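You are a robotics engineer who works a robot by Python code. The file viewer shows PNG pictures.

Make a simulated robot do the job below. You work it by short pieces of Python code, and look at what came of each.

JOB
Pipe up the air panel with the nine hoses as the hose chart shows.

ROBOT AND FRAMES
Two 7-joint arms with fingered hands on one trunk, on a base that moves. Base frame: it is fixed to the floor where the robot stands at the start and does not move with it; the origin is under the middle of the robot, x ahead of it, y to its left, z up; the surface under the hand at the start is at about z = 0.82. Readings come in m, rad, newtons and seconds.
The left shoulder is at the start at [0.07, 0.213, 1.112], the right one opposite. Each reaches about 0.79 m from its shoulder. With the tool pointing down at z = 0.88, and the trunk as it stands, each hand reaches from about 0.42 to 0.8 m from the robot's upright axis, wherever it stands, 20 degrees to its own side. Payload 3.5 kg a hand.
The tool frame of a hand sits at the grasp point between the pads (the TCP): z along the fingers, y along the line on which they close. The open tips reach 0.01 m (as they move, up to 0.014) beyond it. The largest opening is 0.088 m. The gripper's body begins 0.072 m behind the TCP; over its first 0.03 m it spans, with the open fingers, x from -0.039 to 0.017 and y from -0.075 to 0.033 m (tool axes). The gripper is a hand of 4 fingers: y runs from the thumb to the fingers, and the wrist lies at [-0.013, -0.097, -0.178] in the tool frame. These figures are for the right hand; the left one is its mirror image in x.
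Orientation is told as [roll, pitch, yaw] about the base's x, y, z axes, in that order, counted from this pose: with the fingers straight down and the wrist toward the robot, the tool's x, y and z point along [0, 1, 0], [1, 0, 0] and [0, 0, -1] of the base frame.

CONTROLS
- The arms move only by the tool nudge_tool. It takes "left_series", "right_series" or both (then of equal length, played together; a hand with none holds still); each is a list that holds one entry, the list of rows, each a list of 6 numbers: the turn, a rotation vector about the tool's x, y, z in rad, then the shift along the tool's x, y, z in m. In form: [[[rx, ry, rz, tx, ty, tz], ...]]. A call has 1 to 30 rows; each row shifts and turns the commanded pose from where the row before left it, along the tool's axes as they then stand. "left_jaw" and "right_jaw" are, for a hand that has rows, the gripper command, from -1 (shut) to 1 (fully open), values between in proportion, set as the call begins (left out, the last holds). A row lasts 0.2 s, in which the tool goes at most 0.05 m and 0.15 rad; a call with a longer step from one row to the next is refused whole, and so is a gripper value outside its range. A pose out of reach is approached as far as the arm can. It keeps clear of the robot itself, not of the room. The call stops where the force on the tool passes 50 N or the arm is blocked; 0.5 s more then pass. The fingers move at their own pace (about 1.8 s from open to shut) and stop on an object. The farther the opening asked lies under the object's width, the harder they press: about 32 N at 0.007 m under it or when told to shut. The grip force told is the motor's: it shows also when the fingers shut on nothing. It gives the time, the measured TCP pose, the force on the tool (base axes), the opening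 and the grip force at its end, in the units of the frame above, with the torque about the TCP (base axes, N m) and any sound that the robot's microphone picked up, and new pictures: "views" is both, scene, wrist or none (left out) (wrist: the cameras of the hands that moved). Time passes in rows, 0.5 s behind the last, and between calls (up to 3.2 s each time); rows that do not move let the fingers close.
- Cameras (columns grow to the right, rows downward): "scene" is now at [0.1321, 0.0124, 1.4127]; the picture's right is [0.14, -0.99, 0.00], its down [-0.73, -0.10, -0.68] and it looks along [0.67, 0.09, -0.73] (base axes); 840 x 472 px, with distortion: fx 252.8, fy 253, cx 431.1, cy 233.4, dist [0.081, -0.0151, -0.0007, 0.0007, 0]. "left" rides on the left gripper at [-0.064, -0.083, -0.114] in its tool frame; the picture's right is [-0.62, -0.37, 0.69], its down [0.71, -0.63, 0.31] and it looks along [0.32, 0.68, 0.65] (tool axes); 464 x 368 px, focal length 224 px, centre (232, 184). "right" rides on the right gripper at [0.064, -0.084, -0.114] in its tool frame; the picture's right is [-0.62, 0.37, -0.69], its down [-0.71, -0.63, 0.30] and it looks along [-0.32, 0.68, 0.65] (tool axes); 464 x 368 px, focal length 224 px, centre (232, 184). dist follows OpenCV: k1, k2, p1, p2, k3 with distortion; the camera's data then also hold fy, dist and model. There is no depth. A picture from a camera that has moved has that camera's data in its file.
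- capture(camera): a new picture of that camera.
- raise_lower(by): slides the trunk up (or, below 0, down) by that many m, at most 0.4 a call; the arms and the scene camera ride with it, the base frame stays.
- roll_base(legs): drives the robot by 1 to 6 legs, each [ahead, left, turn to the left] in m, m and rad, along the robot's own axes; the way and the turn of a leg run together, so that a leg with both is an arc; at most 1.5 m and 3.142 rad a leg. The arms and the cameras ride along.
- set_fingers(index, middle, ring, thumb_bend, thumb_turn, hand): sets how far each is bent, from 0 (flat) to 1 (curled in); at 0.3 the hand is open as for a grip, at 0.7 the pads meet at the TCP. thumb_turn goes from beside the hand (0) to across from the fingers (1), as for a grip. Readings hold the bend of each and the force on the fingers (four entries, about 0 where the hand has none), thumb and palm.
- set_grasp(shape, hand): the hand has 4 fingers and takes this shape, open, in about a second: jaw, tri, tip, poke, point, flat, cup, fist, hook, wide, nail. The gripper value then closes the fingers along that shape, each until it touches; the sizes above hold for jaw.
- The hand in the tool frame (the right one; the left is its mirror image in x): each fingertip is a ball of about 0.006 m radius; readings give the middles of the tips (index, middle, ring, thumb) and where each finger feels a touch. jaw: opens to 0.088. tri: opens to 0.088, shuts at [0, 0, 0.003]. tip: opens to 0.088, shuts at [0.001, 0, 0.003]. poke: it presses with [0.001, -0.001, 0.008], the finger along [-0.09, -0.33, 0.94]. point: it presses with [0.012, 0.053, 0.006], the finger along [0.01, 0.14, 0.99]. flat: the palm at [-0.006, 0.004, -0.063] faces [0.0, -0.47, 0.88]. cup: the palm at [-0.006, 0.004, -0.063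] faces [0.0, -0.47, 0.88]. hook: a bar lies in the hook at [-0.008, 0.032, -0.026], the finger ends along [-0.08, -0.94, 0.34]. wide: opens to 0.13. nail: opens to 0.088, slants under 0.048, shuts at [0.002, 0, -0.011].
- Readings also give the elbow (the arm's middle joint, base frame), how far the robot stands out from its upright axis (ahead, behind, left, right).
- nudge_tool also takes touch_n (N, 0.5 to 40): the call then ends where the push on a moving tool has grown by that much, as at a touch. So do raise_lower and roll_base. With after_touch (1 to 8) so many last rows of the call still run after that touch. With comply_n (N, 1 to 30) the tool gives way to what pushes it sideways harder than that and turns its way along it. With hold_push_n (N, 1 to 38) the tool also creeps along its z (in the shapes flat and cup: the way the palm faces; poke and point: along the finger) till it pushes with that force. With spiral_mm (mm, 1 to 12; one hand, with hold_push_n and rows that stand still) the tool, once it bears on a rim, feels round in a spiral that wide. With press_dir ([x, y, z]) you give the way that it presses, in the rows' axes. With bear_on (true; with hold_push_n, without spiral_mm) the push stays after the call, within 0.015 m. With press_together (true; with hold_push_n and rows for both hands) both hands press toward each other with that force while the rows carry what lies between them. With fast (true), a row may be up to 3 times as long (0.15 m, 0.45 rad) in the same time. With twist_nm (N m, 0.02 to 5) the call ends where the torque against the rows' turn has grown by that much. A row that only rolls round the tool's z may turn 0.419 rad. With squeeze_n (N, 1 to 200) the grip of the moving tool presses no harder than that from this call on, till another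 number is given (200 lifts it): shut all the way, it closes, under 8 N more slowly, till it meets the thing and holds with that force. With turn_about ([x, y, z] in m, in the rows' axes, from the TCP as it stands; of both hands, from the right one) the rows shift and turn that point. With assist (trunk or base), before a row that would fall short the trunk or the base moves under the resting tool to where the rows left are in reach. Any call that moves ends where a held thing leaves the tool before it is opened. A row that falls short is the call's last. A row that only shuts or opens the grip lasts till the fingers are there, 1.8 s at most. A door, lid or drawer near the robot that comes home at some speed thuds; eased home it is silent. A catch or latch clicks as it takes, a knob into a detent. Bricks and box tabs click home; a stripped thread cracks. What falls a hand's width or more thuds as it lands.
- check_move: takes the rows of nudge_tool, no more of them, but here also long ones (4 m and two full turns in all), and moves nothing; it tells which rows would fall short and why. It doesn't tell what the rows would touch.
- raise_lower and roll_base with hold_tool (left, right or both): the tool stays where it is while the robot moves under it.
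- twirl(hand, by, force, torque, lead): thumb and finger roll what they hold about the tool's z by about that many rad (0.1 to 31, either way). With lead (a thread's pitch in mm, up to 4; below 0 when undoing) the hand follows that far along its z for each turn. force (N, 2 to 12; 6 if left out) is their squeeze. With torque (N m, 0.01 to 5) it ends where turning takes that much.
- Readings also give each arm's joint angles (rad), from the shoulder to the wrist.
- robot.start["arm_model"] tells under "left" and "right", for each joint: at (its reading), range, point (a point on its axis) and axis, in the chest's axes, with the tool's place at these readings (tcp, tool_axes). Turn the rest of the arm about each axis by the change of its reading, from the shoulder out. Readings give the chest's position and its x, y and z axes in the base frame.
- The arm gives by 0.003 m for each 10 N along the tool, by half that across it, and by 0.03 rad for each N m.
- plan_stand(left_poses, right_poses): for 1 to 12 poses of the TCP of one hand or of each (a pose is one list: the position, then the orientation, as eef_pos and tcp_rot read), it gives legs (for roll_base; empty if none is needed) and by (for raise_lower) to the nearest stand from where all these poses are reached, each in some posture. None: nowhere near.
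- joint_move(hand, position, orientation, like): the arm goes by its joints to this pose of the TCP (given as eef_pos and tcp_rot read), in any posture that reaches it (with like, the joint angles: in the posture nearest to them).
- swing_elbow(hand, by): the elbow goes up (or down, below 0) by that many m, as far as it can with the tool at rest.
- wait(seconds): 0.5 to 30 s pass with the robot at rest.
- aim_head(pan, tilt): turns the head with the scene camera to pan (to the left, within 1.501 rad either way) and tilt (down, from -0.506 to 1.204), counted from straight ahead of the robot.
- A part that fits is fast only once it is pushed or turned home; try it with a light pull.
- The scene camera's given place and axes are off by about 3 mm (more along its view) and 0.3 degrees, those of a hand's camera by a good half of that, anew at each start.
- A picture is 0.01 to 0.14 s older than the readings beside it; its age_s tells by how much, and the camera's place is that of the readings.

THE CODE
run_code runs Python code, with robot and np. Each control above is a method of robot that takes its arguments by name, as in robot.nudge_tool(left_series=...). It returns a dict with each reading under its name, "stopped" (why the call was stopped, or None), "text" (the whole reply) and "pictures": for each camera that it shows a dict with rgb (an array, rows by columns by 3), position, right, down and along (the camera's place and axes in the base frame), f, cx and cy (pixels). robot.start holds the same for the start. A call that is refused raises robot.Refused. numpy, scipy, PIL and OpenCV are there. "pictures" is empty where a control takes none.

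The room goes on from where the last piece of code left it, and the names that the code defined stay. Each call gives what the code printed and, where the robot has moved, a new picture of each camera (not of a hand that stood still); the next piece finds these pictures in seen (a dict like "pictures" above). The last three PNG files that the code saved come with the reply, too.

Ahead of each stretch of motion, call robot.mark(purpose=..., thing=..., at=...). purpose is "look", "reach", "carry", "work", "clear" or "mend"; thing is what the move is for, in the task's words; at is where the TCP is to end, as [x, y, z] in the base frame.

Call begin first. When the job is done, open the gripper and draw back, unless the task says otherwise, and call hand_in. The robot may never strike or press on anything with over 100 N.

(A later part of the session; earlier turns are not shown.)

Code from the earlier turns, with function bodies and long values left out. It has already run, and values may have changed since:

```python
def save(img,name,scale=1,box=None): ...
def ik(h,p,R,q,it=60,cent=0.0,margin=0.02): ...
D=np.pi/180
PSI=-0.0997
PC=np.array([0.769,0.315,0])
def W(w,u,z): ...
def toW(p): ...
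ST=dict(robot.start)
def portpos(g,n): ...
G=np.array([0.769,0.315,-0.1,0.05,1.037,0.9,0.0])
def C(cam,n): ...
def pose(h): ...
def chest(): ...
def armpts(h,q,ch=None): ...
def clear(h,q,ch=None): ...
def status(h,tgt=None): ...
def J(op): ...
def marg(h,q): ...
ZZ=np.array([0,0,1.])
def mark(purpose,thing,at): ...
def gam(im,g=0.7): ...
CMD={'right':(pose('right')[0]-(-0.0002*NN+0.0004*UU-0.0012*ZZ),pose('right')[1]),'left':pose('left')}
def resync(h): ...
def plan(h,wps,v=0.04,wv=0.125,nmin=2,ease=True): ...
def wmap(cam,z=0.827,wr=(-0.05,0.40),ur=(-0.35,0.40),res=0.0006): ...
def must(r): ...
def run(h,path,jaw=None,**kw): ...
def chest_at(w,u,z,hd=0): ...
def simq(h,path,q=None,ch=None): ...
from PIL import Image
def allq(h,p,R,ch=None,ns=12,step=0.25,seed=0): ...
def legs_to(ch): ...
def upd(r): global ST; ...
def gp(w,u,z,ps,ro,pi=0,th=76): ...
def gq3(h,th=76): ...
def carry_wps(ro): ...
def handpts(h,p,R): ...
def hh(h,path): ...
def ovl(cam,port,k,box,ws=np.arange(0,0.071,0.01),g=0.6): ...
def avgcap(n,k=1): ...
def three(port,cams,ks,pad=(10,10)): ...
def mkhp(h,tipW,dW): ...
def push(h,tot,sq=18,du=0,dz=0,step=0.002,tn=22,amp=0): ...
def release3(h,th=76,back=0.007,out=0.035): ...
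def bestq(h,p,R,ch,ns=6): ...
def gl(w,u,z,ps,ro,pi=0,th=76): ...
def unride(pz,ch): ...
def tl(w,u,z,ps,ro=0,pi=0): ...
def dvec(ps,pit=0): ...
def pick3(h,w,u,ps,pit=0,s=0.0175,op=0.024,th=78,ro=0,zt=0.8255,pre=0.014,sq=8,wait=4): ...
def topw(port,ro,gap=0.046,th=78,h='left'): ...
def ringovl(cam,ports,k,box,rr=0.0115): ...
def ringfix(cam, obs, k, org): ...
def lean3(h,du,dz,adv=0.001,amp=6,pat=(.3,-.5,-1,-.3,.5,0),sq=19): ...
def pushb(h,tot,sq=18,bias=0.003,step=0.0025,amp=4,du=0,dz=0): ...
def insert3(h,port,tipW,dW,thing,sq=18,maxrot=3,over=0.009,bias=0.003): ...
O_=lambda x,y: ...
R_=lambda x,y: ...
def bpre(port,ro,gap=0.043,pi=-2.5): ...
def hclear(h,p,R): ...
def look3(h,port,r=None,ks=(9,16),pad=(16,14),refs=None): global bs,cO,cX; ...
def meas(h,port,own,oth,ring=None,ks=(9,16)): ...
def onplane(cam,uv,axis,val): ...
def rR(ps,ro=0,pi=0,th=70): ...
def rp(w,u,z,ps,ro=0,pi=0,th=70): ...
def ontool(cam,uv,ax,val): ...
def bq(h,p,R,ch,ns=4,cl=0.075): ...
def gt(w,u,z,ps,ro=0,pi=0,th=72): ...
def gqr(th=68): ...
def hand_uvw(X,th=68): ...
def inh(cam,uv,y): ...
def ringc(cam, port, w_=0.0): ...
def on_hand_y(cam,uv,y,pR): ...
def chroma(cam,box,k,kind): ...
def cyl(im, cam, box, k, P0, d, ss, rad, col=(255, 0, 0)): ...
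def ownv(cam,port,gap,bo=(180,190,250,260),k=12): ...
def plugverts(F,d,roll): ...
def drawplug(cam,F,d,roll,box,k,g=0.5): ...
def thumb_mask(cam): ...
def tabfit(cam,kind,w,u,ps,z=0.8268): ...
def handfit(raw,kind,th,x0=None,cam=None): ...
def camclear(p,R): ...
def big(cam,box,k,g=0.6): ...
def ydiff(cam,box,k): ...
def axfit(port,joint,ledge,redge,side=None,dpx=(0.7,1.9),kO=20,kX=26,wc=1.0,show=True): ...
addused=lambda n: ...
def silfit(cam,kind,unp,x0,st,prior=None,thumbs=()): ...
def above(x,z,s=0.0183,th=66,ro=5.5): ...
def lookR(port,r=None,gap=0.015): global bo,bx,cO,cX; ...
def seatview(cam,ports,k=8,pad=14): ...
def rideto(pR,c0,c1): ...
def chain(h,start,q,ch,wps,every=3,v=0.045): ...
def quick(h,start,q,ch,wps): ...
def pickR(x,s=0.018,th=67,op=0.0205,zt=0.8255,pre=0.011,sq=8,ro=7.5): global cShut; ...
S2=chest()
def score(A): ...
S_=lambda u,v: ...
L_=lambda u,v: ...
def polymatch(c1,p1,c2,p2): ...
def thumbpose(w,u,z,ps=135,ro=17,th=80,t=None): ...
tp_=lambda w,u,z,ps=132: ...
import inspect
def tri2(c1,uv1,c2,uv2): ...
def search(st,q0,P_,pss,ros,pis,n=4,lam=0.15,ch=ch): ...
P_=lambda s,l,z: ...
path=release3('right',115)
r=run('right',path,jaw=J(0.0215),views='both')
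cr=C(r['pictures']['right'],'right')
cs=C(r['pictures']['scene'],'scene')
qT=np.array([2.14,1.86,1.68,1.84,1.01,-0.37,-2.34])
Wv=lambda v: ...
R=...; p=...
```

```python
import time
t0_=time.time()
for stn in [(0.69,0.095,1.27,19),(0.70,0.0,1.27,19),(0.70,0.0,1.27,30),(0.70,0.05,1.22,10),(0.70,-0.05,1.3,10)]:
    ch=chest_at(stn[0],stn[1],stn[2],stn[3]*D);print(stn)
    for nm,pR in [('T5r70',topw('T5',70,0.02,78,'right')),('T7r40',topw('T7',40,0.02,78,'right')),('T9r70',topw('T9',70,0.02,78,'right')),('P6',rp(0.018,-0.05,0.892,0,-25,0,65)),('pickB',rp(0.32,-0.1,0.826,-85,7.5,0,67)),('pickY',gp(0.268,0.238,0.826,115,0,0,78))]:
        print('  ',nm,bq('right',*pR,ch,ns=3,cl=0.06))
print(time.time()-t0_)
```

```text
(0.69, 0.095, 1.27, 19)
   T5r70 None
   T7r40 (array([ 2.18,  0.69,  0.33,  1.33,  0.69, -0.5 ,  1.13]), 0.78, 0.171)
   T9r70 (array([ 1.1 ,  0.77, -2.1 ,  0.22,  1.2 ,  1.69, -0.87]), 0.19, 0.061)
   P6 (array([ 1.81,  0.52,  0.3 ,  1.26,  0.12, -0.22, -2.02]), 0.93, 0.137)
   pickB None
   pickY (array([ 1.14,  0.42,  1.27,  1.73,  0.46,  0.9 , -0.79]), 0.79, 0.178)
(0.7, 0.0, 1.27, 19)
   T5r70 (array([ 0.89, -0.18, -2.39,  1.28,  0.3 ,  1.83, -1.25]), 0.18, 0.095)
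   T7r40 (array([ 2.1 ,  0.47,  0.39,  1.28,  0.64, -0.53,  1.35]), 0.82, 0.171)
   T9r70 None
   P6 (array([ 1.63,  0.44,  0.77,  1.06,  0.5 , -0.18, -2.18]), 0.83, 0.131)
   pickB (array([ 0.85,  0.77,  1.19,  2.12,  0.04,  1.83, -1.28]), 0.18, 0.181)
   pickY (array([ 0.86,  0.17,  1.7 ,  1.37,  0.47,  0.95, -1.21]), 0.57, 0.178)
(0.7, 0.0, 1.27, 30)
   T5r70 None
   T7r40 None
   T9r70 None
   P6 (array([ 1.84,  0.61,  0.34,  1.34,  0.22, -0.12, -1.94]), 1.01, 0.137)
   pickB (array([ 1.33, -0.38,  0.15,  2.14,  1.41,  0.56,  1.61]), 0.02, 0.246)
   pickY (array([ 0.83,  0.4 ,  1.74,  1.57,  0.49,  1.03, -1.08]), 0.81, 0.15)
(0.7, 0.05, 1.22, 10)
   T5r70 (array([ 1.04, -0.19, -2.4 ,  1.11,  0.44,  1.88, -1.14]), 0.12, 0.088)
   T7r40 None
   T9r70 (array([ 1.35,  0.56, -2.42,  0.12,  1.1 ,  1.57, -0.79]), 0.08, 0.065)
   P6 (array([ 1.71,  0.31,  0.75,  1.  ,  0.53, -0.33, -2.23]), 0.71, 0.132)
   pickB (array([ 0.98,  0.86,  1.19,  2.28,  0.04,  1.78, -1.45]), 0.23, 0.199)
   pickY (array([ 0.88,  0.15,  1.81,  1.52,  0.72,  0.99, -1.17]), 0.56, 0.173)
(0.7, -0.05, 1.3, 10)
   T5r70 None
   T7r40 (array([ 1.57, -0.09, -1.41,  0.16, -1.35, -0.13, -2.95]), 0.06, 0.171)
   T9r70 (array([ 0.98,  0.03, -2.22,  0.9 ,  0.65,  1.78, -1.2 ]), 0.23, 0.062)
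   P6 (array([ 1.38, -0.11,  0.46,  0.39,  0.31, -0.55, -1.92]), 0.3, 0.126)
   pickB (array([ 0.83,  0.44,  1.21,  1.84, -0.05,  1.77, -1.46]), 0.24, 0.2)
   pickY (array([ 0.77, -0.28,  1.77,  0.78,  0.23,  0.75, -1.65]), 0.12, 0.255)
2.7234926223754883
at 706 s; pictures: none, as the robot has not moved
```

```python
def qpick(h,pR,ch,seed):
    o,Rc=ch;q,e,_=ik(h,Rc.T@(pR[0]-o),Rc.T@pR[1],np.array(seed,float),80);return q,e
def evtop(stn,port,ro,pick=(0.29,0.14,100)):
    ch=chest_at(stn[0],stn[1],stn[2],stn[3]*D);u=toW(portpos(G,port))[1]
    st=gp(pick[0],pick[1],0.826,pick[2],0,0,78);q,e=qpick('right',st,ch,[1.3,0.6,1.0,1.8,0.6,0.8,-0.3])
    if e>1e-3: return None
    m0=marg('right',q)
    wps=[gp(pick[0]+0.01,pick[1]-0.05,0.89,pick[2]-20,8,0,78),gp(0.26,0.3*pick[1]+0.7*u,0.97,45,ro*0.6,0,78),gp(0.13,u,1.025,12,ro*0.95,0,78),topw(port,ro,0.046,78,'right'),topw(port,ro,0.014,78,'right')]
    e_,q,m,rot=quick('right',st,q,ch,wps);return round(float(m0),2),round(float(m),2),round(float(min(clear('right',q,ch)[:3])),3),np.round(q,1).tolist()
t0_=time.time()
for stn in [(0.69,0.095,1.27,19),(0.69,0.095,1.35,19),(0.68,0.0,1.3,19),(0.68,0.0,1.3,5),(0.68,0.05,1.3,30),(0.68,-0.05,1.35,30)]:
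    print(stn)
    for port,ro in [('T5',70),('T5',45),('T7',40),('T8',70),('T9',70),('T9',45)]: print('   ',port,ro,evtop(stn,port,ro))
print(time.time()-t0_)
```

```text
(0.69, 0.095, 1.27, 19)
    T5 70 (0.51, -0.2, 0.145, [1.5, 1.0, 1.5, 1.2, 1.0, -0.4, 0.8])
    T5 45 (0.51, -0.2, 0.214, [1.7, 0.7, 1.3, 1.1, 1.3, -0.1, 0.9])
    T7 40 (0.51, -0.21, 0.174, [1.8, 0.9, 1.2, 1.1, 1.3, -0.1, 0.7])
    T8 70 (0.51, -0.22, 0.129, [1.6, 1.0, 1.3, 0.7, 1.2, -0.7, 0.3])
    T9 70 (0.51, -0.22, 0.129, [1.6, 0.9, 1.0, 0.4, 1.1, -1.1, 0.3])
    T9 45 (0.51, -0.22, 0.161, [1.8, 1.0, 1.2, 0.8, 1.3, -0.3, 0.3])
(0.69, 0.095, 1.35, 19)
    T5 70 (0.78, 0.06, 0.145, [1.1, 0.8, 2.1, 0.9, 1.2, -0.1, 0.4])
    T5 45 (0.78, -0.19, 0.214, [1.4, 0.7, 1.7, 1.0, 1.3, 0.1, 0.7])
    T7 40 (0.78, -0.17, 0.174, [1.3, 0.9, 1.9, 0.9, 1.4, 0.2, 0.5])
    T8 70 (0.78, 0.24, 0.129, [1.3, 0.8, 1.4, 0.4, 1.1, -0.8, 0.2])
    T9 70 (0.78, 0.18, 0.129, [1.3, 0.8, 1.0, 0.3, 0.8, -1.2, 0.5])
    T9 45 (0.78, 0.1, 0.161, [1.3, 0.9, 2.1, 0.5, 1.4, 0.2, -0.0])
(0.68, 0.0, 1.3, 19)
    T5 70 (0.61, -0.55, 0.145, [1.4, 0.8, 1.7, 1.2, 1.0, -0.2, 0.9])
    T5 45 (0.61, -0.56, 0.214, [1.6, 0.5, 1.4, 1.0, 1.2, -0.1, 1.0])
    T7 40 (0.61, -0.53, 0.174, [1.7, 0.7, 1.3, 1.2, 1.3, -0.1, 0.9])
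    T8 70 (0.61, -0.57, 0.129, [1.5, 1.0, 1.5, 1.1, 1.0, -0.4, 0.7])
    T9 70 (0.61, -0.57, 0.129, [1.5, 1.1, 1.5, 1.0, 1.0, -0.5, 0.6])
    T9 45 (0.61, -0.58, 0.161, [1.7, 1.0, 1.3, 1.1, 1.2, -0.1, 0.7])
(0.68, 0.0, 1.3, 5)
    T5 70 (0.36, -0.18, 0.145, [1.4, 0.2, 1.8, 0.5, 1.1, -0.2, 0.6])
    T5 45 (0.36, -0.23, 0.214, [1.6, -0.1, 1.0, 0.3, 1.1, -0.6, 0.9])
    T7 40 (0.36, -0.23, 0.174, [1.6, 0.2, 1.3, 0.6, 1.3, -0.2, 0.6])
    T8 70 (0.36, -0.16, 0.129, [1.5, 0.4, 1.6, 0.4, 1.2, -0.5, 0.3])
    T9 70 (0.36, -0.16, 0.129, [1.5, 0.4, 1.3, 0.4, 1.1, -0.8, 0.4])
    T9 45 (0.36, -0.2, 0.161, [1.6, 0.4, 1.4, 0.6, 1.3, -0.2, 0.4])
(0.68, 0.05, 1.3, 30)
    T5 70 (0.56, -4.66, 0.15, [0.8, 0.5, 2.5, 1.1, -1.4, 2.0, -2.8])
    T5 45 (0.56, -1.9, 0.137, [0.7, 0.6, 2.5, 1.3, -1.4, 2.0, -2.2])
    T7 40 (0.56, -2.49, 0.099, [0.7, 0.8, 2.5, 1.3, -1.4, 2.0, -2.4])
    T8 70 (0.56, -8.99, 0.088, [0.1, 0.8, 2.5, 1.5, -1.4, 2.0, -3.0])
    T9 70 (0.56, -12.2, 0.068, [-0.6, 1.3, 2.5, 1.7, -1.4, 2.0, -3.0])
    T9 45 (0.56, -6.21, 0.077, [0.8, 0.9, 2.5, 1.0, -1.4, 2.0, -2.9])
(0.68, -0.05, 1.35, 30)
    T5 70 (0.61, -5.51, 0.179, [0.7, 0.2, 2.5, 1.0, -1.4, 2.0, -3.0])
    T5 45 (0.61, -1.91, 0.175, [0.8, 0.2, 2.5, 1.0, -1.4, 1.9, -2.3])
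    T7 40 (0.61, -1.52, 0.109, [0.7, 0.5, 2.5, 1.2, -1.4, 2.0, -2.3])
    T8 70 (0.61, -6.14, 0.089, [0.5, 0.5, 2.5, 1.1, -1.4, 2.0, -3.0])
    T9 70 (0.61, -7.6, 0.06, [0.3, 0.5, 2.5, 1.4, -1.4, 2.0, -3.0])
    T9 45 (0.61, -3.59, 0.062, [0.6, 0.6, 2.5, 1.1, -1.4, 2.0, -2.8])
0.9871711730957031
at 706 s; pictures: none, as the robot has not moved
```

```python
S4=chest_at(0.69,0.095,1.30,19*D)
for (w,u) in [(0.145,-0.06),(0.27,-0.08),(0.30,-0.12),(0.33,-0.1),(0.3,0.0)]:
    o=[]
    for ps in (-90,-75,-60,-45,-20):
        pR=rp(w,u,0.826,ps,7.5,0,67);qs=allq('right',*pR,S4,ns=6,step=0.25);qs=[x for x in qs if min(clear('right',x,S4)[:3])>0.062]
        if qs: x=max(qs,key=lambda x:marg('right',x));o.append((ps,round(float(marg('right',x)),2),round(float(min(clear('right',x,S4)[:3])),3),np.round(x,1).tolist(),hclear('right',*pR)[0]))
        else: o.append((ps,None))
    print((w,u));[print('    ',x) for x in o]
```

```text
(0.145, -0.06)
     (-90, 0.71, 0.144, [0.9, 0.8, 1.5, 1.6, 0.7, 1.3, -0.9], 0.116)
     (-75, 0.81, 0.171, [1.5, 0.5, 0.4, 1.7, 0.5, 1.0, -0.4], 0.11)
     (-60, 0.78, 0.118, [0.9, 1.0, 1.3, 1.7, -0.3, 0.9, -2.0], 0.097)
     (-45, 0.83, 0.094, [1.5, 0.6, 0.0, 1.7, -0.6, 0.8, -1.4], 0.084)
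     (-20, None)
(0.27, -0.08)
     (-90, 0.41, 0.185, [0.9, 0.9, 1.0, 2.0, -0.1, 1.6, -1.3], 0.095)
     (-75, 0.51, 0.179, [1.2, 0.7, 0.7, 2.0, 1.0, 1.5, -0.2], 0.09)
     (-60, 0.5, 0.196, [1.4, 0.2, 0.1, 2.0, 1.0, 1.4, 0.4], 0.086)
     (-45, 0.5, 0.174, [0.9, 1.1, 0.8, 2.0, -1.0, 0.7, -2.5], 0.076)
     (-20, 0.54, 0.134, [1.3, 1.1, 0.4, 1.9, -0.8, 0.3, -2.5], 0.044)
(0.3, -0.12)
     (-90, 0.41, 0.192, [1.1, 0.9, 0.7, 2.1, -0.0, 1.6, -1.0], 0.056)
     (-75, 0.44, 0.19, [1.3, 0.4, -0.1, 2.1, -0.9, 1.6, -1.2], 0.059)
     (-60, 0.42, 0.201, [1.4, 0.2, -0.0, 2.1, 0.5, 1.6, 0.1], 0.054)
     (-45, 0.42, 0.186, [0.7, 1.2, 0.9, 2.0, -1.0, 0.6, -2.6], 0.049)
     (-20, 0.47, 0.158, [1.2, 1.2, 0.3, 1.9, -0.9, 0.2, -2.5], 0.047)
(0.33, -0.1)
     (-90, 0.29, 0.197, [1.0, 0.9, 0.8, 2.1, 0.0, 1.7, -0.9], 0.078)
     (-75, 0.35, 0.184, [1.3, 0.6, 0.3, 2.1, 0.0, 1.7, -0.7], 0.086)
     (-60, 0.34, 0.223, [1.3, 0.1, -0.1, 2.1, -0.0, 1.7, -0.4], 0.086)
     (-45, 0.26, 0.216, [1.2, -0.1, -0.3, 2.1, 0.3, 1.7, 0.0], 0.08)
     (-20, 0.36, 0.184, [1.2, 1.1, 0.2, 2.0, -1.1, 0.3, -2.6], 0.075)
(0.3, 0.0)
     (-90, 0.21, 0.186, [0.7, 0.7, 1.3, 2.0, 0.1, 1.8, -1.3], 0.176)
     (-75, 0.35, 0.174, [1.1, 0.7, 0.8, 2.0, -0.1, 1.7, -1.2], 0.173)
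     (-60, 0.46, 0.184, [1.2, 0.5, 0.7, 2.1, 0.7, 1.6, -0.5], 0.168)
     (-45, 0.46, 0.24, [1.4, 0.1, 0.3, 2.0, 1.0, 1.5, 0.2], 0.155)
     (-20, 0.46, 0.185, [1.2, 0.8, 0.3, 2.0, -1.0, 0.6, -2.5], 0.126)
at 706 s; pictures: none, as the robot has not moved
```

```python
S2b=chest_at(0.69,-0.50,1.30,19*D);chn=chest()
print('origin',toW(np.zeros(3)),'now',toW(chn[0]),ST['robot x, y, heading'],[k for k in ST if 'stand' in k or 'out' in k])
# travel pose expressed at S2b, then brought back to the present stand
for TP in [gp(0.31,-0.72,1.27,180,0,0,80),gp(0.36,-0.70,1.2,180,0,0,80),gp(0.33,-0.72,1.2,180,0,0,80)]:
    here=rideto(TP,S2b,chn);print('here',toW(here[0]))
    path=plan('right',[rp(0.09,-0.06,0.975,0,-30,0,68),here],v=0.04,wv=0.13);res=simq('right',path);print(len(path),res,min(hclear('right',*x_)[0] for x_ in path))
    q=res[0];worst=9
    for t in np.linspace(0,1,11):
        c_=chest_at(0.797+(0.69-0.797)*t+0.1*t*(1-t),-0.1055+(-0.5+0.1055)*t,1.30,(45.5+(19-45.5)*t)*D);pr=rideto(here,chn,c_);worst=min(worst,min(clear('right',q,c_)),hclear('right',*pr)[0],min(clear('left',np.array(ST['left_joint angles']),c_)))
    print('  drive clearance',worst)
    e_,q2=chain('right',TP,q,S2b,[gp(0.30,-0.72,0.86,180,0,0,80),gp(0.30,-0.72,0.826,180,0,0,80)],every=5)
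```

```text
origin [ 0.7374 -0.3964  0.    ] now [ 0.7967 -0.1043  1.1874] [-0.0308, 0.2914, 0.687] ['stands out', "right joints allow a turn about the tool's z of", "left joints allow a turn about the tool's z of"]
here [ 0.3584 -0.1341  1.1588]
12 (array([ 2.9471,  1.3852,  0.808 ,  1.9273,  1.4461, -0.988 , -2.1221]), 0.02, 0.155, 0.062) 0.094
  drive clearance 0.191
  rows 12 hand clear 0.06
4 [ 2.28  1.69  1.04  2.08  1.39 -0.58 -2.23] e0.000 m0.08 elb [ 0.46 -0.96  1.28] chart [0.452, 0.345, 0.282, 0.162, 0.292]
9 [ 1.75  1.33  0.51  1.77  0.37 -0.48 -2.33] e0.000 m0.67 elb [ 0.38 -0.92  1.29] chart [0.418, 0.246, 0.209, 0.103, 0.22]
11 [ 1.51  1.19  0.53  1.63  0.13 -0.5  -2.27] e0.000 m0.73 elb [ 0.36 -0.9   1.27] chart [0.385, 0.237, 0.203, 0.1, 0.208]
here [ 0.4123 -0.1382  1.0889]
13 (array([ 2.2083,  1.6762,  1.672 ,  2.3217,  1.4461, -0.9044, -1.8569]), 0.02, 0.155, 0.055) 0.093
  drive clearance 0.191
  rows 10 hand clear 0.06
4 [ 1.58  1.67  1.35  2.07  1.05 -0.48 -2.29] e0.000 m0.42 elb [ 0.46 -0.96  1.29] chart [0.454, 0.3, 0.245, 0.137, 0.267]
9 [ 1.19  1.29  1.03  1.62  0.39 -0.47 -2.41] e0.000 m0.59 elb [ 0.38 -0.91  1.25] chart [0.398, 0.234, 0.203, 0.1, 0.208]
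here [ 0.3765 -0.143   1.0888]
12 (array([ 2.4509,  1.624 ,  1.4019,  2.1435,  1.4461, -0.8621, -2.0498]), 0.02, 0.155, 0.081) 0.092
  drive clearance 0.191
  rows 10 hand clear 0.06
4 [ 1.63  1.65  1.3   2.04  1.06 -0.49 -2.31] e0.000 m0.41 elb [ 0.46 -0.96  1.29] chart [0.453, 0.298, 0.244, 0.136, 0.265]
9 [ 1.22  1.29  0.98  1.62  0.38 -0.47 -2.4 ] e0.000 m0.60 elb [ 0.38 -0.91  1.25] chart [0.398, 0.234, 0.203, 0.1, 0.208]
at 706 s; pictures: none, as the robot has not moved
```

```python
TP=gp(0.33,-0.73,1.06,178,0,0,85);here=rideto(TP,S2b,chn);print('here',toW(here[0]))
path0=plan('right',[rp(0.09,-0.06,0.965,0,-32,0,68),rp(0.24,-0.07,0.97,10,-20,0,85),here],v=0.045,wv=0.13);res=simq('right',path0);print(len(path0),res,min(hclear('right',*x_)[0] for x_ in path0),min(camclear(*x_) for x_ in path0))
q=res[0];worst=9
for t in np.linspace(0,1,11):
    c_=chest_at(0.797+(0.69-0.797)*t+0.1*t*(1-t),-0.1055+(-0.5+0.1055)*t,1.30,(45.5+(19-45.5)*t)*D);pr=rideto(here,chn,c_);worst=min(worst,min(clear('right',q,c_)),hclear('right',*pr)[0],min(clear('left',np.array(ST['left_joint angles']),c_)))
print('  drive clearance',worst)
e_,q2=chain('right',TP,q,S2b,[gp(0.30,-0.72,0.86,180,0,0,80),gp(0.30,-0.72,0.826,180,0,0,80)],every=3)
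LIFT=[gp(0.305,-0.72,0.87,180,0,3,80),gp(0.29,-0.72,1.0,172,-12,22,80),gp(0.22,-0.72,1.16,160,-28,42,80),gp(0.13,-0.71,1.30,150,-40,55,80),gp(0.06,-0.70,1.42,145,-45,60,80)]
e2,q3=chain('right',e_,q2,S2b,LIFT,every=3)
print('hand min w',toW(handpts('right',*e2))[:,0].min(),toW(armpts('right',q3,S2b)[2][5]))
e3=rideto(e2,S2b,S4);print(toW(e3[0]))
LAY=[gp(0.17,-0.11,1.40,148,-42,60,80),gp(0.28,-0.12,1.33,152,-35,58,80),gp(0.29,-0.11,1.28,152,-32,56,80),gp(0.31,0.02,1.22,145,-25,48,80),gp(0.33,0.16,1.10,135,-15,35,80),gp(0.345,0.26,0.97,120,-5,18,80),gp(0.35,0.315,0.835,110,0,0,80)]
e4,q4=chain('right',e3,q3,S4,LAY,every=3)
```

```text
here [ 0.3726 -0.1524  0.9489]
10 (array([ 2.1264,  1.8753,  1.1869,  2.2354,  1.3665, -0.4748, -2.2536]), 0.1, 0.148, 0.0) 0.085 0.1
  drive clearance 0.129
  rows 7 hand clear 0.06
2 [ 1.99  1.66  0.77  2.    0.92 -0.39 -2.39] e0.000 m0.51 elb [ 0.46 -0.96  1.28] chart [0.451, 0.284, 0.237, 0.124, 0.254]
5 [ 1.57  1.24  0.54  1.68  0.21 -0.49 -2.29] e0.000 m0.71 elb [ 0.36 -0.9   1.28] chart [0.397, 0.239, 0.204, 0.1, 0.211]
6 [ 1.5   1.2   0.55  1.63  0.14 -0.5  -2.28] e0.000 m0.72 elb [ 0.36 -0.9   1.27] chart [0.386, 0.237, 0.203, 0.1, 0.208]
  rows 17 hand clear 0.061
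2 [ 1.93  1.41  0.51  1.73  0.58 -0.73 -2.23] e0.000 m0.78 elb [ 0.4  -0.93  1.3 ] chart [0.43, 0.261, 0.229, 0.112, 0.236]
5 [ 2.17  1.53  0.61  1.63  0.9  -1.07 -2.06] e0.000 m0.57 elb [ 0.43 -0.95  1.3 ] chart [0.443, 0.309, 0.274, 0.133, 0.265]
8 [ 2.31  1.61  0.73  1.52  0.82 -1.25 -1.58] e0.000 m0.64 elb [ 0.44 -0.95  1.29] chart [0.447, 0.362, 0.319, 0.141, 0.293]
11 [ 2.56  1.65  0.68  1.51  0.4  -1.14 -0.84] e0.000 m0.41 elb [ 0.45 -0.95  1.28] chart [0.448, 0.389, 0.357, 0.204, 0.337]
14 [ 2.61  1.44  0.6   1.38 -0.12 -0.98 -0.21] e0.000 m0.36 elb [ 0.42 -0.94  1.34] chart [0.447, 0.408, 0.406, 0.314, 0.406]
16 [ 2.52  1.34  0.69  1.28 -0.2  -0.94 -0.06] e0.000 m0.44 elb [ 0.4  -0.93  1.36] chart [0.445, 0.423, 0.423, 0.36, 0.439]
hand min w -0.002995084346726738 [ 0.1125 -0.8977  1.4099]
[ 0.0589 -0.1073  1.4204]
  rows 23 hand clear 0.195
2 [ 2.95  1.74  0.85  1.65  0.75 -0.87 -0.55] e0.000 m0.02 elb [ 0.45 -0.36  1.27] chart [0.347, 0.323, 0.315, 0.315, 0.381]
5 [ 2.84  2.02  1.19  1.9   1.24 -0.97 -0.79] e0.000 m0.13 elb [ 0.49 -0.35  1.2 ] chart [0.343, 0.324, 0.287, 0.282, 0.358]
8 [ 2.8   2.17  1.    2.19  1.15 -0.76 -0.88] e0.000 m0.17 elb [ 0.51 -0.34  1.16] chart [0.34, 0.292, 0.239, 0.232, 0.307]
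11 [ 2.94  2.13  0.52  2.47  0.92 -0.27 -0.81] e0.000 m0.03 elb [ 0.48 -0.33  1.15] chart [0.313, 0.27, 0.242, 0.242, 0.326]
14 [ 2.95  2.48 -0.01  2.49  1.25  0.34 -0.88] e0.150 m0.02 elb [ 0.51 -0.26  1.07] chart [0.301, 0.246, 0.246, 0.273, 0.363]
17 [ 2.95  2.55 -0.2   2.27  1.23  0.51  2.98] e0.427 m0.02 elb [ 0.52 -0.24  1.05] chart [0.302, 0.22, 0.22, 0.262, 0.235]
20 [ 2.95  2.55 -0.21  1.99  1.45  0.79  2.98] e0.526 m0.02 elb [ 0.52 -0.24  1.05] chart [0.302, 0.171, 0.171, 0.184, 0.175]
22 [ 2.95  2.55 -1.29  2.04 -0.98  1.48  2.98] e0.419 m0.02 elb [ 0.55 -0.23  1.04] chart [0.322, 0.319, 0.342, 0.298, 0.385]
at 706 s; pictures: none, as the robot has not moved
```

```python
def beam(h,st,q,ch,stages,B=6,lam=0.12,th=80,mk_=gp,cap=0.4,verbose=True):
    beams=[(0.,cap,0.,st,q,[])]
    for P_,pss,ros,pis in stages:
        nb=[]
        for _,m0,r0,s0,q0_,A in beams:
            for ps in pss:
                for ro in ros:
                    for pi in pis:
                        tg=mk_(*P_,ps,ro,pi,th);e_,q_,m_,rot=quick(h,s0,q0_,ch,[tg]);m=min(m0,m_);ml=min(marg(h,q_),0.7)
                        c=min(clear(h,q_,ch)[:3]);m=min(m,cap+10*(c-0.075))
                        nb.append((m+0.25*ml-lam*(r0+rot),m,r0+rot,e_,q_,A+[(*P_,ps,ro,pi)]))
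        nb.sort(key=lambda x:-x[0]);beams=nb[:B]
    b=beams[0]
    if verbose: print('margin %.2f rot %.2f'%(b[1],b[2]),b[5],np.round(b[4],2))
    return b
t0_=time.time()
bL=beam('right',e_,q2,S2b,[((0.295,-0.72,0.98),(165,180),(-10,0),(15,30)),((0.22,-0.72,1.16),(150,165,180),(-25,-10,0),(35,50)),((0.06,-0.70,1.42),(140,155,170,185),(-40,-25,-10),(50,62))])
e3=rideto(bL[3],S2b,S4)
bY=beam('right',e3,bL[4],S4,[((0.28,-0.12,1.33),(150,170,190),(-30,-10,10),(55,70)),((0.31,0.02,1.22),(140,160,180),(-15,0,15),(45,60)),((0.33,0.16,1.10),(130,150,170),(-15,0,15),(30,45)),((0.345,0.26,0.97),(115,135,150),(-10,5),(10,25)),((0.35,0.315,0.835),(105,120,135),(0,),(0,))])
print(time.time()-t0_)
```

```text
margin 0.40 rot 1.35 [(0.295, -0.72, 0.98, 180, -10, 15), (0.22, -0.72, 1.16, 165, -25, 35), (0.06, -0.7, 1.42, 155, -40, 50)] [ 2.1   1.11  1.31  0.81  0.46 -1.4  -0.71]
margin 0.39 rot 1.87 [(0.28, -0.12, 1.33, 150, -30, 55), (0.31, 0.02, 1.22, 160, -15, 60), (0.33, 0.16, 1.1, 170, -15, 45), (0.345, 0.26, 0.97, 150, -10, 25), (0.35, 0.315, 0.835, 135, 0, 0)] [ 1.35 -0.01  0.86  1.59  0.35  0.72 -0.62]
4.978252172470093
at 706 s; pictures: none, as the robot has not moved
```

```python
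TP=gp(0.33,-0.73,1.05,178,-10,0,85);here=rideto(TP,S2b,chn)
path0=plan('right',[rp(0.09,-0.06,0.965,0,-32,0,68),rp(0.24,-0.07,0.96,5,-10,0,85),here],v=0.045,wv=0.13);res=simq('right',path0);print(len(path0),res,min(hclear('right',*x_)[0] for x_ in path0),min(camclear(*x_) for x_ in path0))
assert res[1]>0.15 and res[3]<0.003
mark('reach','blue hose for port 6',TP[0])
must(run('right',path0,jaw=J(0.026)))
r=upd(robot.raise_lower(by=float(1.30-ST['chest position'][2])));print(r['stopped'])
lg=legs_to(S2b);print(lg)
r=upd(robot.roll_base(legs=lg));print(r['stopped'],toW(chest()[0]),ST['robot x, y, heading'],(ST['robot x, y, heading'][2]-PSI)/D);resync('right');resync('left');status('right')
cs=C(r['pictures']['scene'],'scene');save(gam(cs['rgb'],0.8),'a.png',2);Image.fromarray(wmap(cs,wr=(-0.25,0.42),ur=(-0.95,-0.55),res=0.0007)).save('c.png')
```

```text
11 (array([ 2.027 ,  1.9471,  1.169 ,  2.143 ,  1.2408, -0.5867, -2.4064]), 0.23, 0.125, 0.0) 0.067 0.1
right W[ 0.3733 -0.1535  0.9393] F[-0.6, 0.0, -1.0] w0.0247 grip0.1 stop=None err [ 0.8 -0.7  0.4] 0.007 
   q [ 2.04  1.96  1.16  2.15  1.24 -0.58 -2.41] elb [ 0.45 -0.46  1.14] chart [0.283, 0.171, 0.131, 0.123, 0.176] chestz 1.1894
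None
[[-0.12292687045038188, -0.3912540662548718, -0.455140649362348]]
None [ 0.6947 -0.5023  1.2767] [0.0282, -0.1097, 0.224] 18.947832039097342
right W[ 0.3345 -0.7319  1.0285] F[0.0, -0.2, 0.7] w0.0247 grip0.0 stop=None 
   q [ 2.02  1.96  1.18  2.15  1.24 -0.59 -2.4 ] elb [ 0.54 -0.97  1.23] chart [0.453, 0.362, 0.307, 0.173, 0.317] chestz 1.2767
at 714 s; pictures: scene, right, left, a.png, c.png
```

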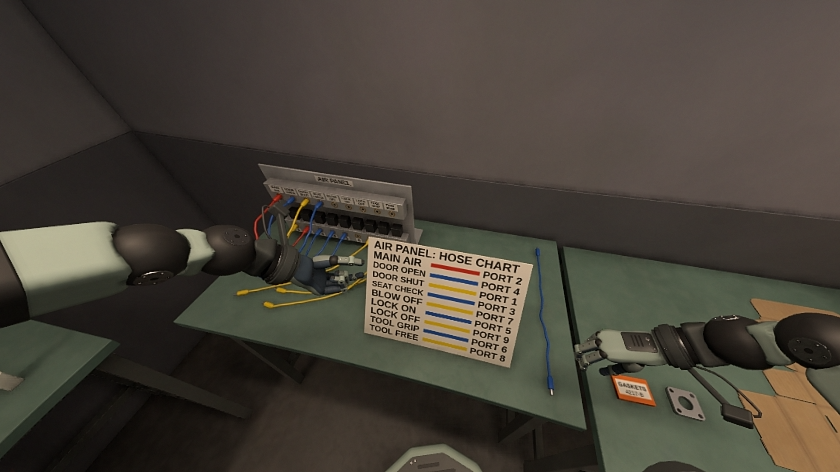

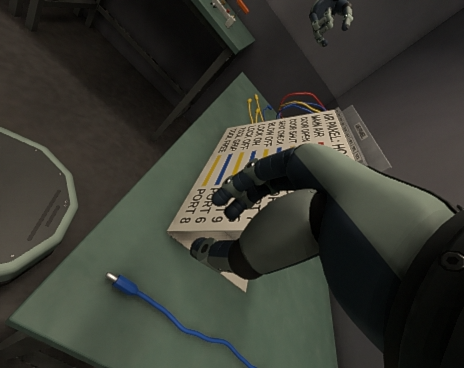

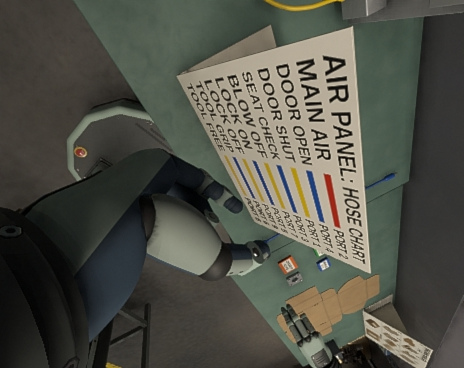

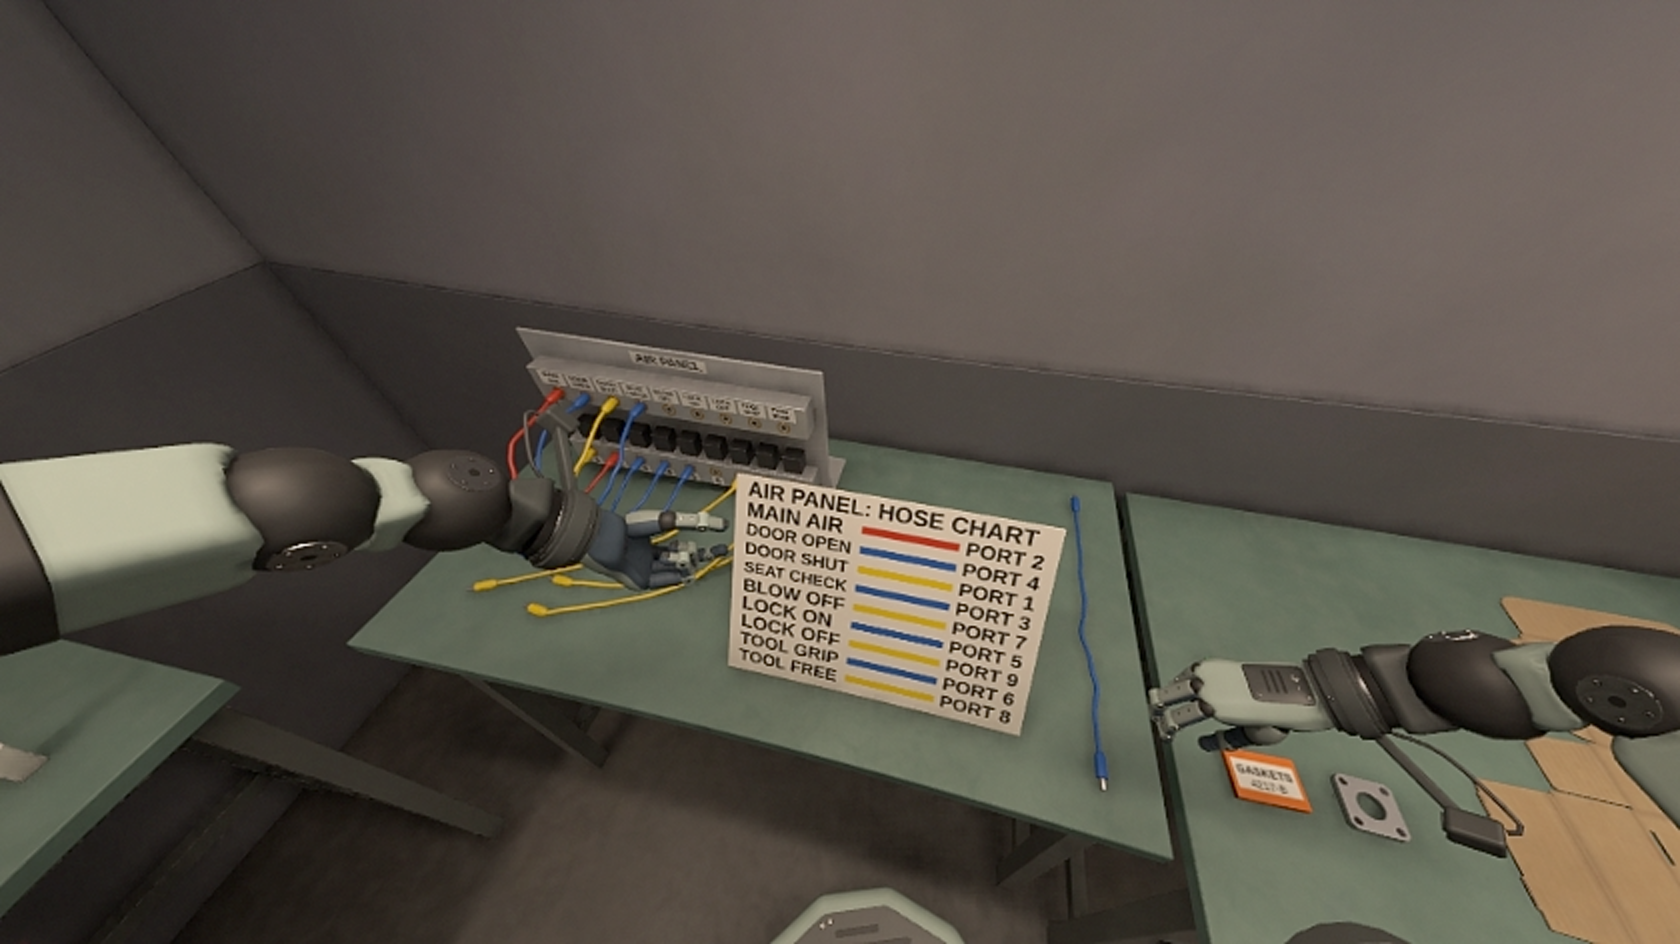

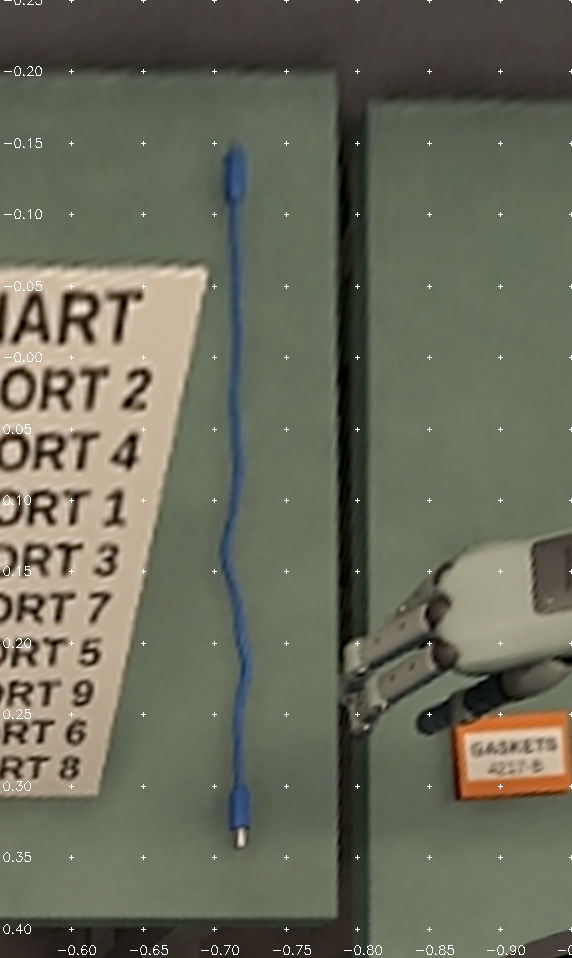

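```python
path=plan('right',[gp(0.318,-0.72,0.90,180,-2,0,82),gp(0.312,-0.718,0.851,180,0,0,80)],v=0.04,wv=0.12);print(len(path),simq('right',path),min(hclear('right',*x_)[0] for x_ in path))
mark('reach','blue hose for port 6',gp(0.312,-0.718,0.8255,180,0,0,80)[0])
r=must(run('right',path,jaw=J(0.024),views='wrist'));cr=C(r['pictures']['right'],'right')
Image.fromarray(wmap(cr,wr=(0.26,0.38),ur=(-0.78,-0.66),res=0.00015)).save('c.png');x=tabfit(cr,'blue',0.329,-0.718,180)
```

```text
6 (array([ 1.7306,  1.3551,  0.551 ,  1.806 ,  0.4029, -0.4446, -2.3381]), 0.3, 0.207, 0.0) 0.058
right W[ 0.31   -0.7161  0.8535] F[1.2, -0.1, -0.4] w0.0238 grip0.0 stop=None err [-1.3  1.3  0.1] 0.007 
   q [ 1.72  1.37  0.57  1.81  0.42 -0.44 -2.36] elb [ 0.4  -0.93  1.27] chart [0.417, 0.248, 0.21, 0.102, 0.22] chestz 1.2771
front face [  0.3284  -0.7168 179.7309  -8.8406] cost 4.8
at 716 s; pictures: scene, right, c.png, a.png
```

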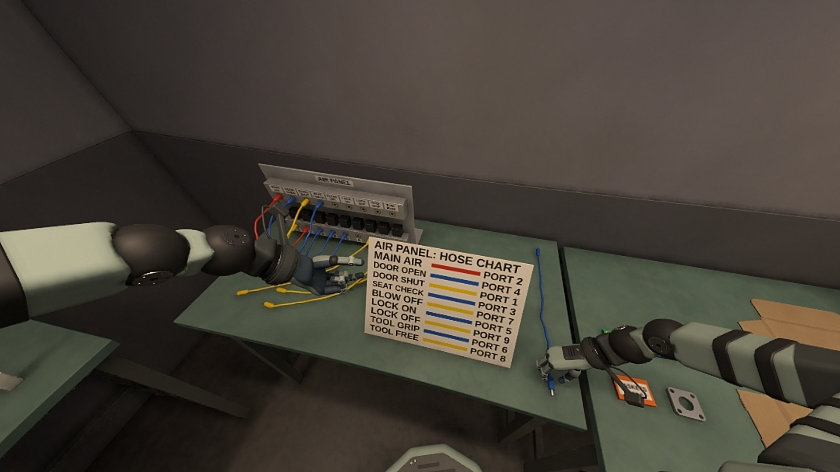

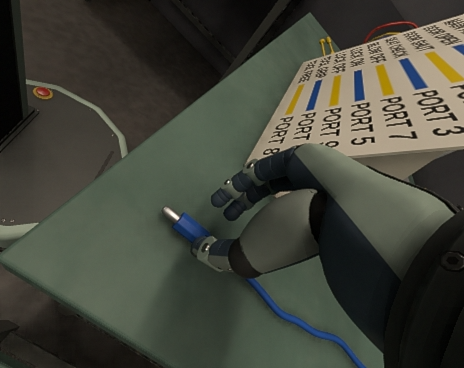

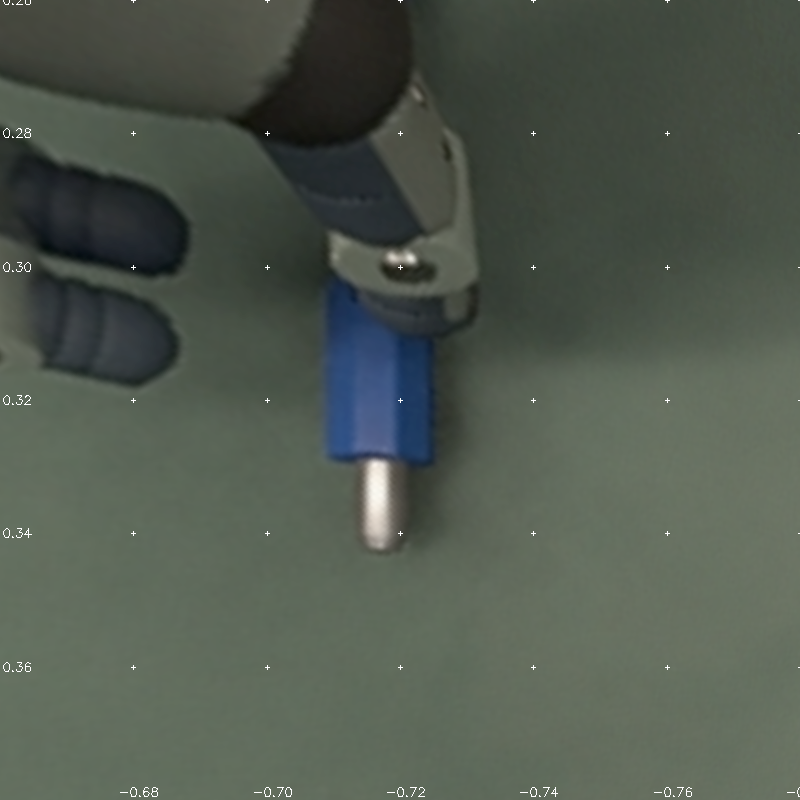

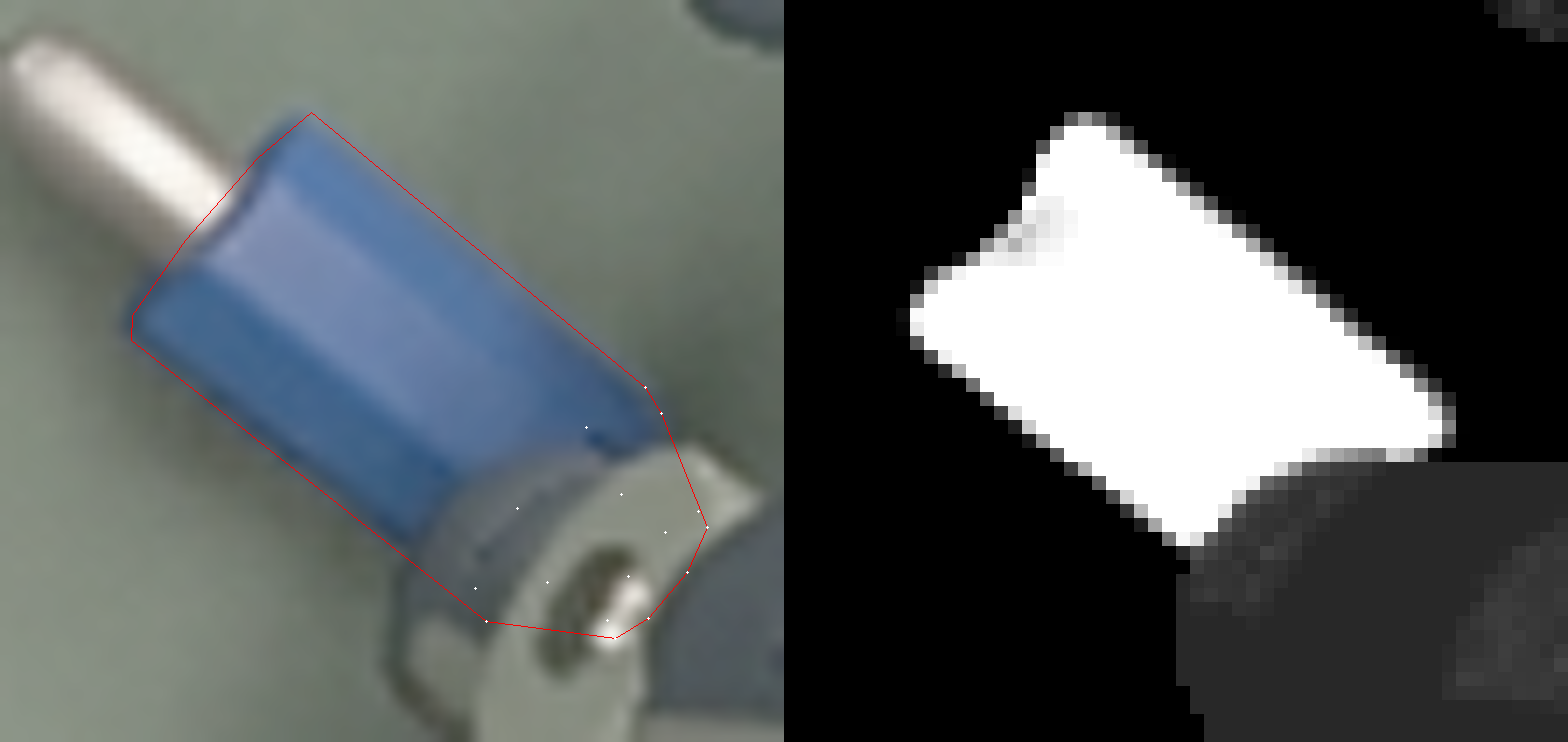

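```python
c_=toW(W(x[0],x[1],0.8268)-0.012*dvec(x[2]))
r=pick3('right',c_[0],c_[1],x[2],0,s=0.016,op=0.022,th=81,sq=9,pre=0.012,wait=2)
p,R=CMD['right'];mark('carry','blue hose to the panel',W(0.06,-0.70,1.42))
r=run('right',[(p+0.004*ZZ,R),(p+0.014*ZZ,R)],views='wrist');gq3('right',81)
save(big(r['pictures']['right'],(165,175,255,255),9,0.6),'b.png')
```

```text
right W[ 0.3105 -0.7166  0.8404] F[0.8, -0.1, 0.0] w0.0222 grip0.0 stop=None err [-1.8  0.2  0.5] 0.006 
   q [ 1.66  1.34  0.57  1.79  0.34 -0.42 -2.35] elb [ 0.39 -0.92  1.26] chart [0.412, 0.246, 0.208, 0.101, 0.217] chestz 1.2771
   above [[0.3174, -0.6998, 0.8379], [0.3032, -0.6999, 0.8366], [0.3113, -0.7352, 0.8376]] 0.0222
right W[ 0.3112 -0.7165  0.8318] F[-0.1, -0.2, 2.0] w0.0213 grip0.0 stop=stopped in row 4 (right hand): the force on the tool changed by as much as was asked; the commanded pose now lies on the row's line, as far along as the tool got err [-1.2  0.4  3.4] 0.004 
   q [ 1.62  1.31  0.56  1.77  0.29 -0.43 -2.34] elb [ 0.38 -0.92  1.26] chart [0.406, 0.244, 0.206, 0.1, 0.215] chestz 1.2771
   down [[0.318, -0.6997, 0.8293], [0.3041, -0.7002, 0.8271], [0.312, -0.7351, 0.8289]]
right W[ 0.3114 -0.717   0.831 ] F[-0.9, -0.5, 0.5] w0.0100 grip9.3 stop=None 
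   q [ 1.62  1.31  0.56  1.77  0.29 -0.43 -2.34] elb [ 0.38 -0.92  1.26] chart [0.406, 0.244, 0.206, 0.099, 0.215] chestz 1.2771
   tips [0.0066, 0.0106, 0.0024] [0.0003, -0.01, 0.0017] ff [4.7, 5.0, 0.0, 0.0, 8.6, 0.1] touch [[0.0071, 0.0071, 0.0038], [-0.0092, 0.0081, 0.0035], None, [-0.0001, -0.0058, 0.0022]] t 719.9
   gq3 (out,fwd) [(1.3, 0.7), (0.7, -1.0), (0.6, -0.3)] ff [4.7, 5.0, 0.0, 0.0, 8.6, 0.1] tips [[6.6, 10.6, 2.4], [-8.1, 11.6, 3.0], [0.3, -10.0, 1.7]] w 0.01 grip 9.3
right W[ 0.3125 -0.7162  0.8451] F[0.0, 0.9, -1.1] w0.0099 grip9.3 stop=None err [ 1.3  0.3 -0.7] 0.002 
   q [ 1.69  1.36  0.56  1.81  0.36 -0.42 -2.35] elb [ 0.39 -0.93  1.26] chart [0.414, 0.247, 0.208, 0.101, 0.218] chestz 1.2771
   gq3 (out,fwd) [(-1.5, 0.1), (-0.3, 0.1), (0.4, -0.5)] ff [4.6, 3.8, 0.0, 0.0, 8.4, 0.0] tips [[7.1, 11.5, 3.9], [-8.3, 11.9, 3.0], [0.3, -10.0, 1.7]] w 0.0099 grip 9.3
at 721 s; pictures: scene, right, a.png, b.png
```

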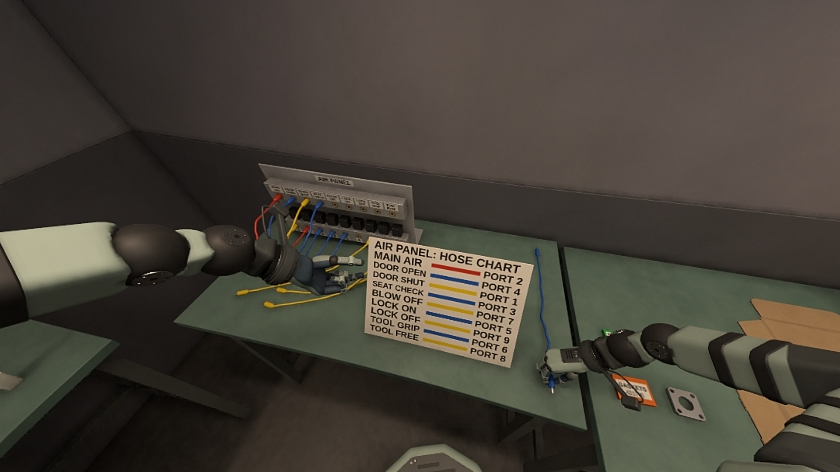

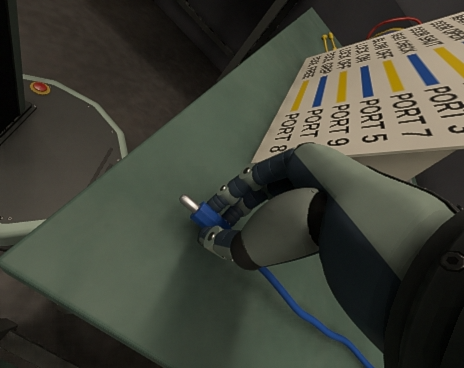

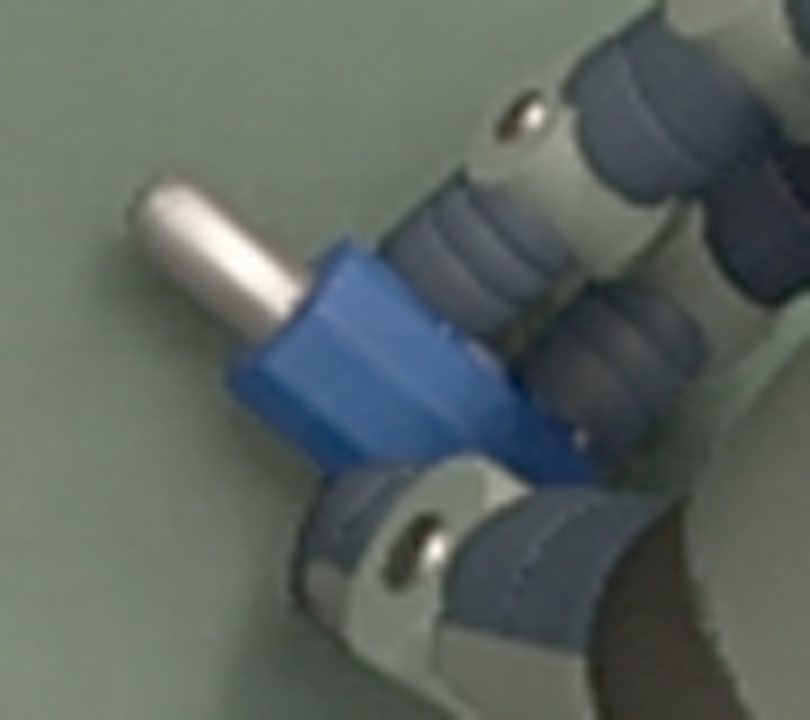

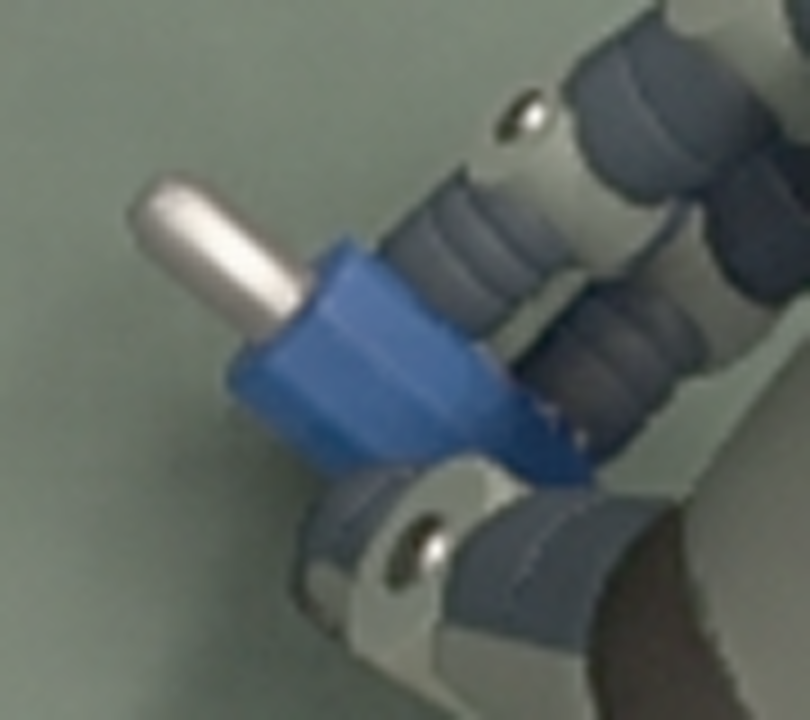

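```python
LIFT=[gp(0.312,-0.717,0.875,180,0,2,81),gp(0.295,-0.72,0.99,178,-10,16,81),gp(0.21,-0.718,1.165,165,-25,37,81),gp(0.105,-0.712,1.29,158,-35,48,81),gp(0.06,-0.705,1.415,153,-42,55,81)]
path=plan('right',LIFT,v=0.034,wv=0.11);res=simq('right',path);print(len(path),res,min(hclear('right',*x_)[0] for x_ in path))
assert res[1]>0.25 and res[3]<0.003
r=must(run('right',path,views='both'));gq3('right',81)
save(gam(r['pictures']['scene']['rgb'],0.8),'a.png',2);save(big(r['pictures']['right'],(165,175,255,255),9,0.6),'b.png')
```

```text
21 (array([ 2.1165,  1.0495,  1.4299,  0.6781,  0.8492, -1.3448, -0.943 ]), 0.36, 0.208, 0.0) 0.058
right W[ 0.0594 -0.7067  1.4153] F[0.3, -0.3, -1.9] w0.0110 grip9.3 stop=None err [ 0.8  0.3 -0.4] 0.006 
   q [ 2.12  1.08  1.46  0.72  0.88 -1.32 -0.96] elb [ 0.35 -0.87  1.36] chart [0.406, 0.418, 0.45, 0.356, 0.447] chestz 1.2756
   gq3 (out,fwd) [(-0.7, -0.2), (0.2, -0.4), (0.3, 0.4)] ff [3.9, 3.9, 0.1, 0.0, 7.8, 0.1] tips [[7.3, 9.2, 3.4], [-7.4, 11.3, 2.0], [-1.5, -10.9, 1.5]] w 0.011 grip 9.3
at 726 s; pictures: scene, right, a.png, b.png
```

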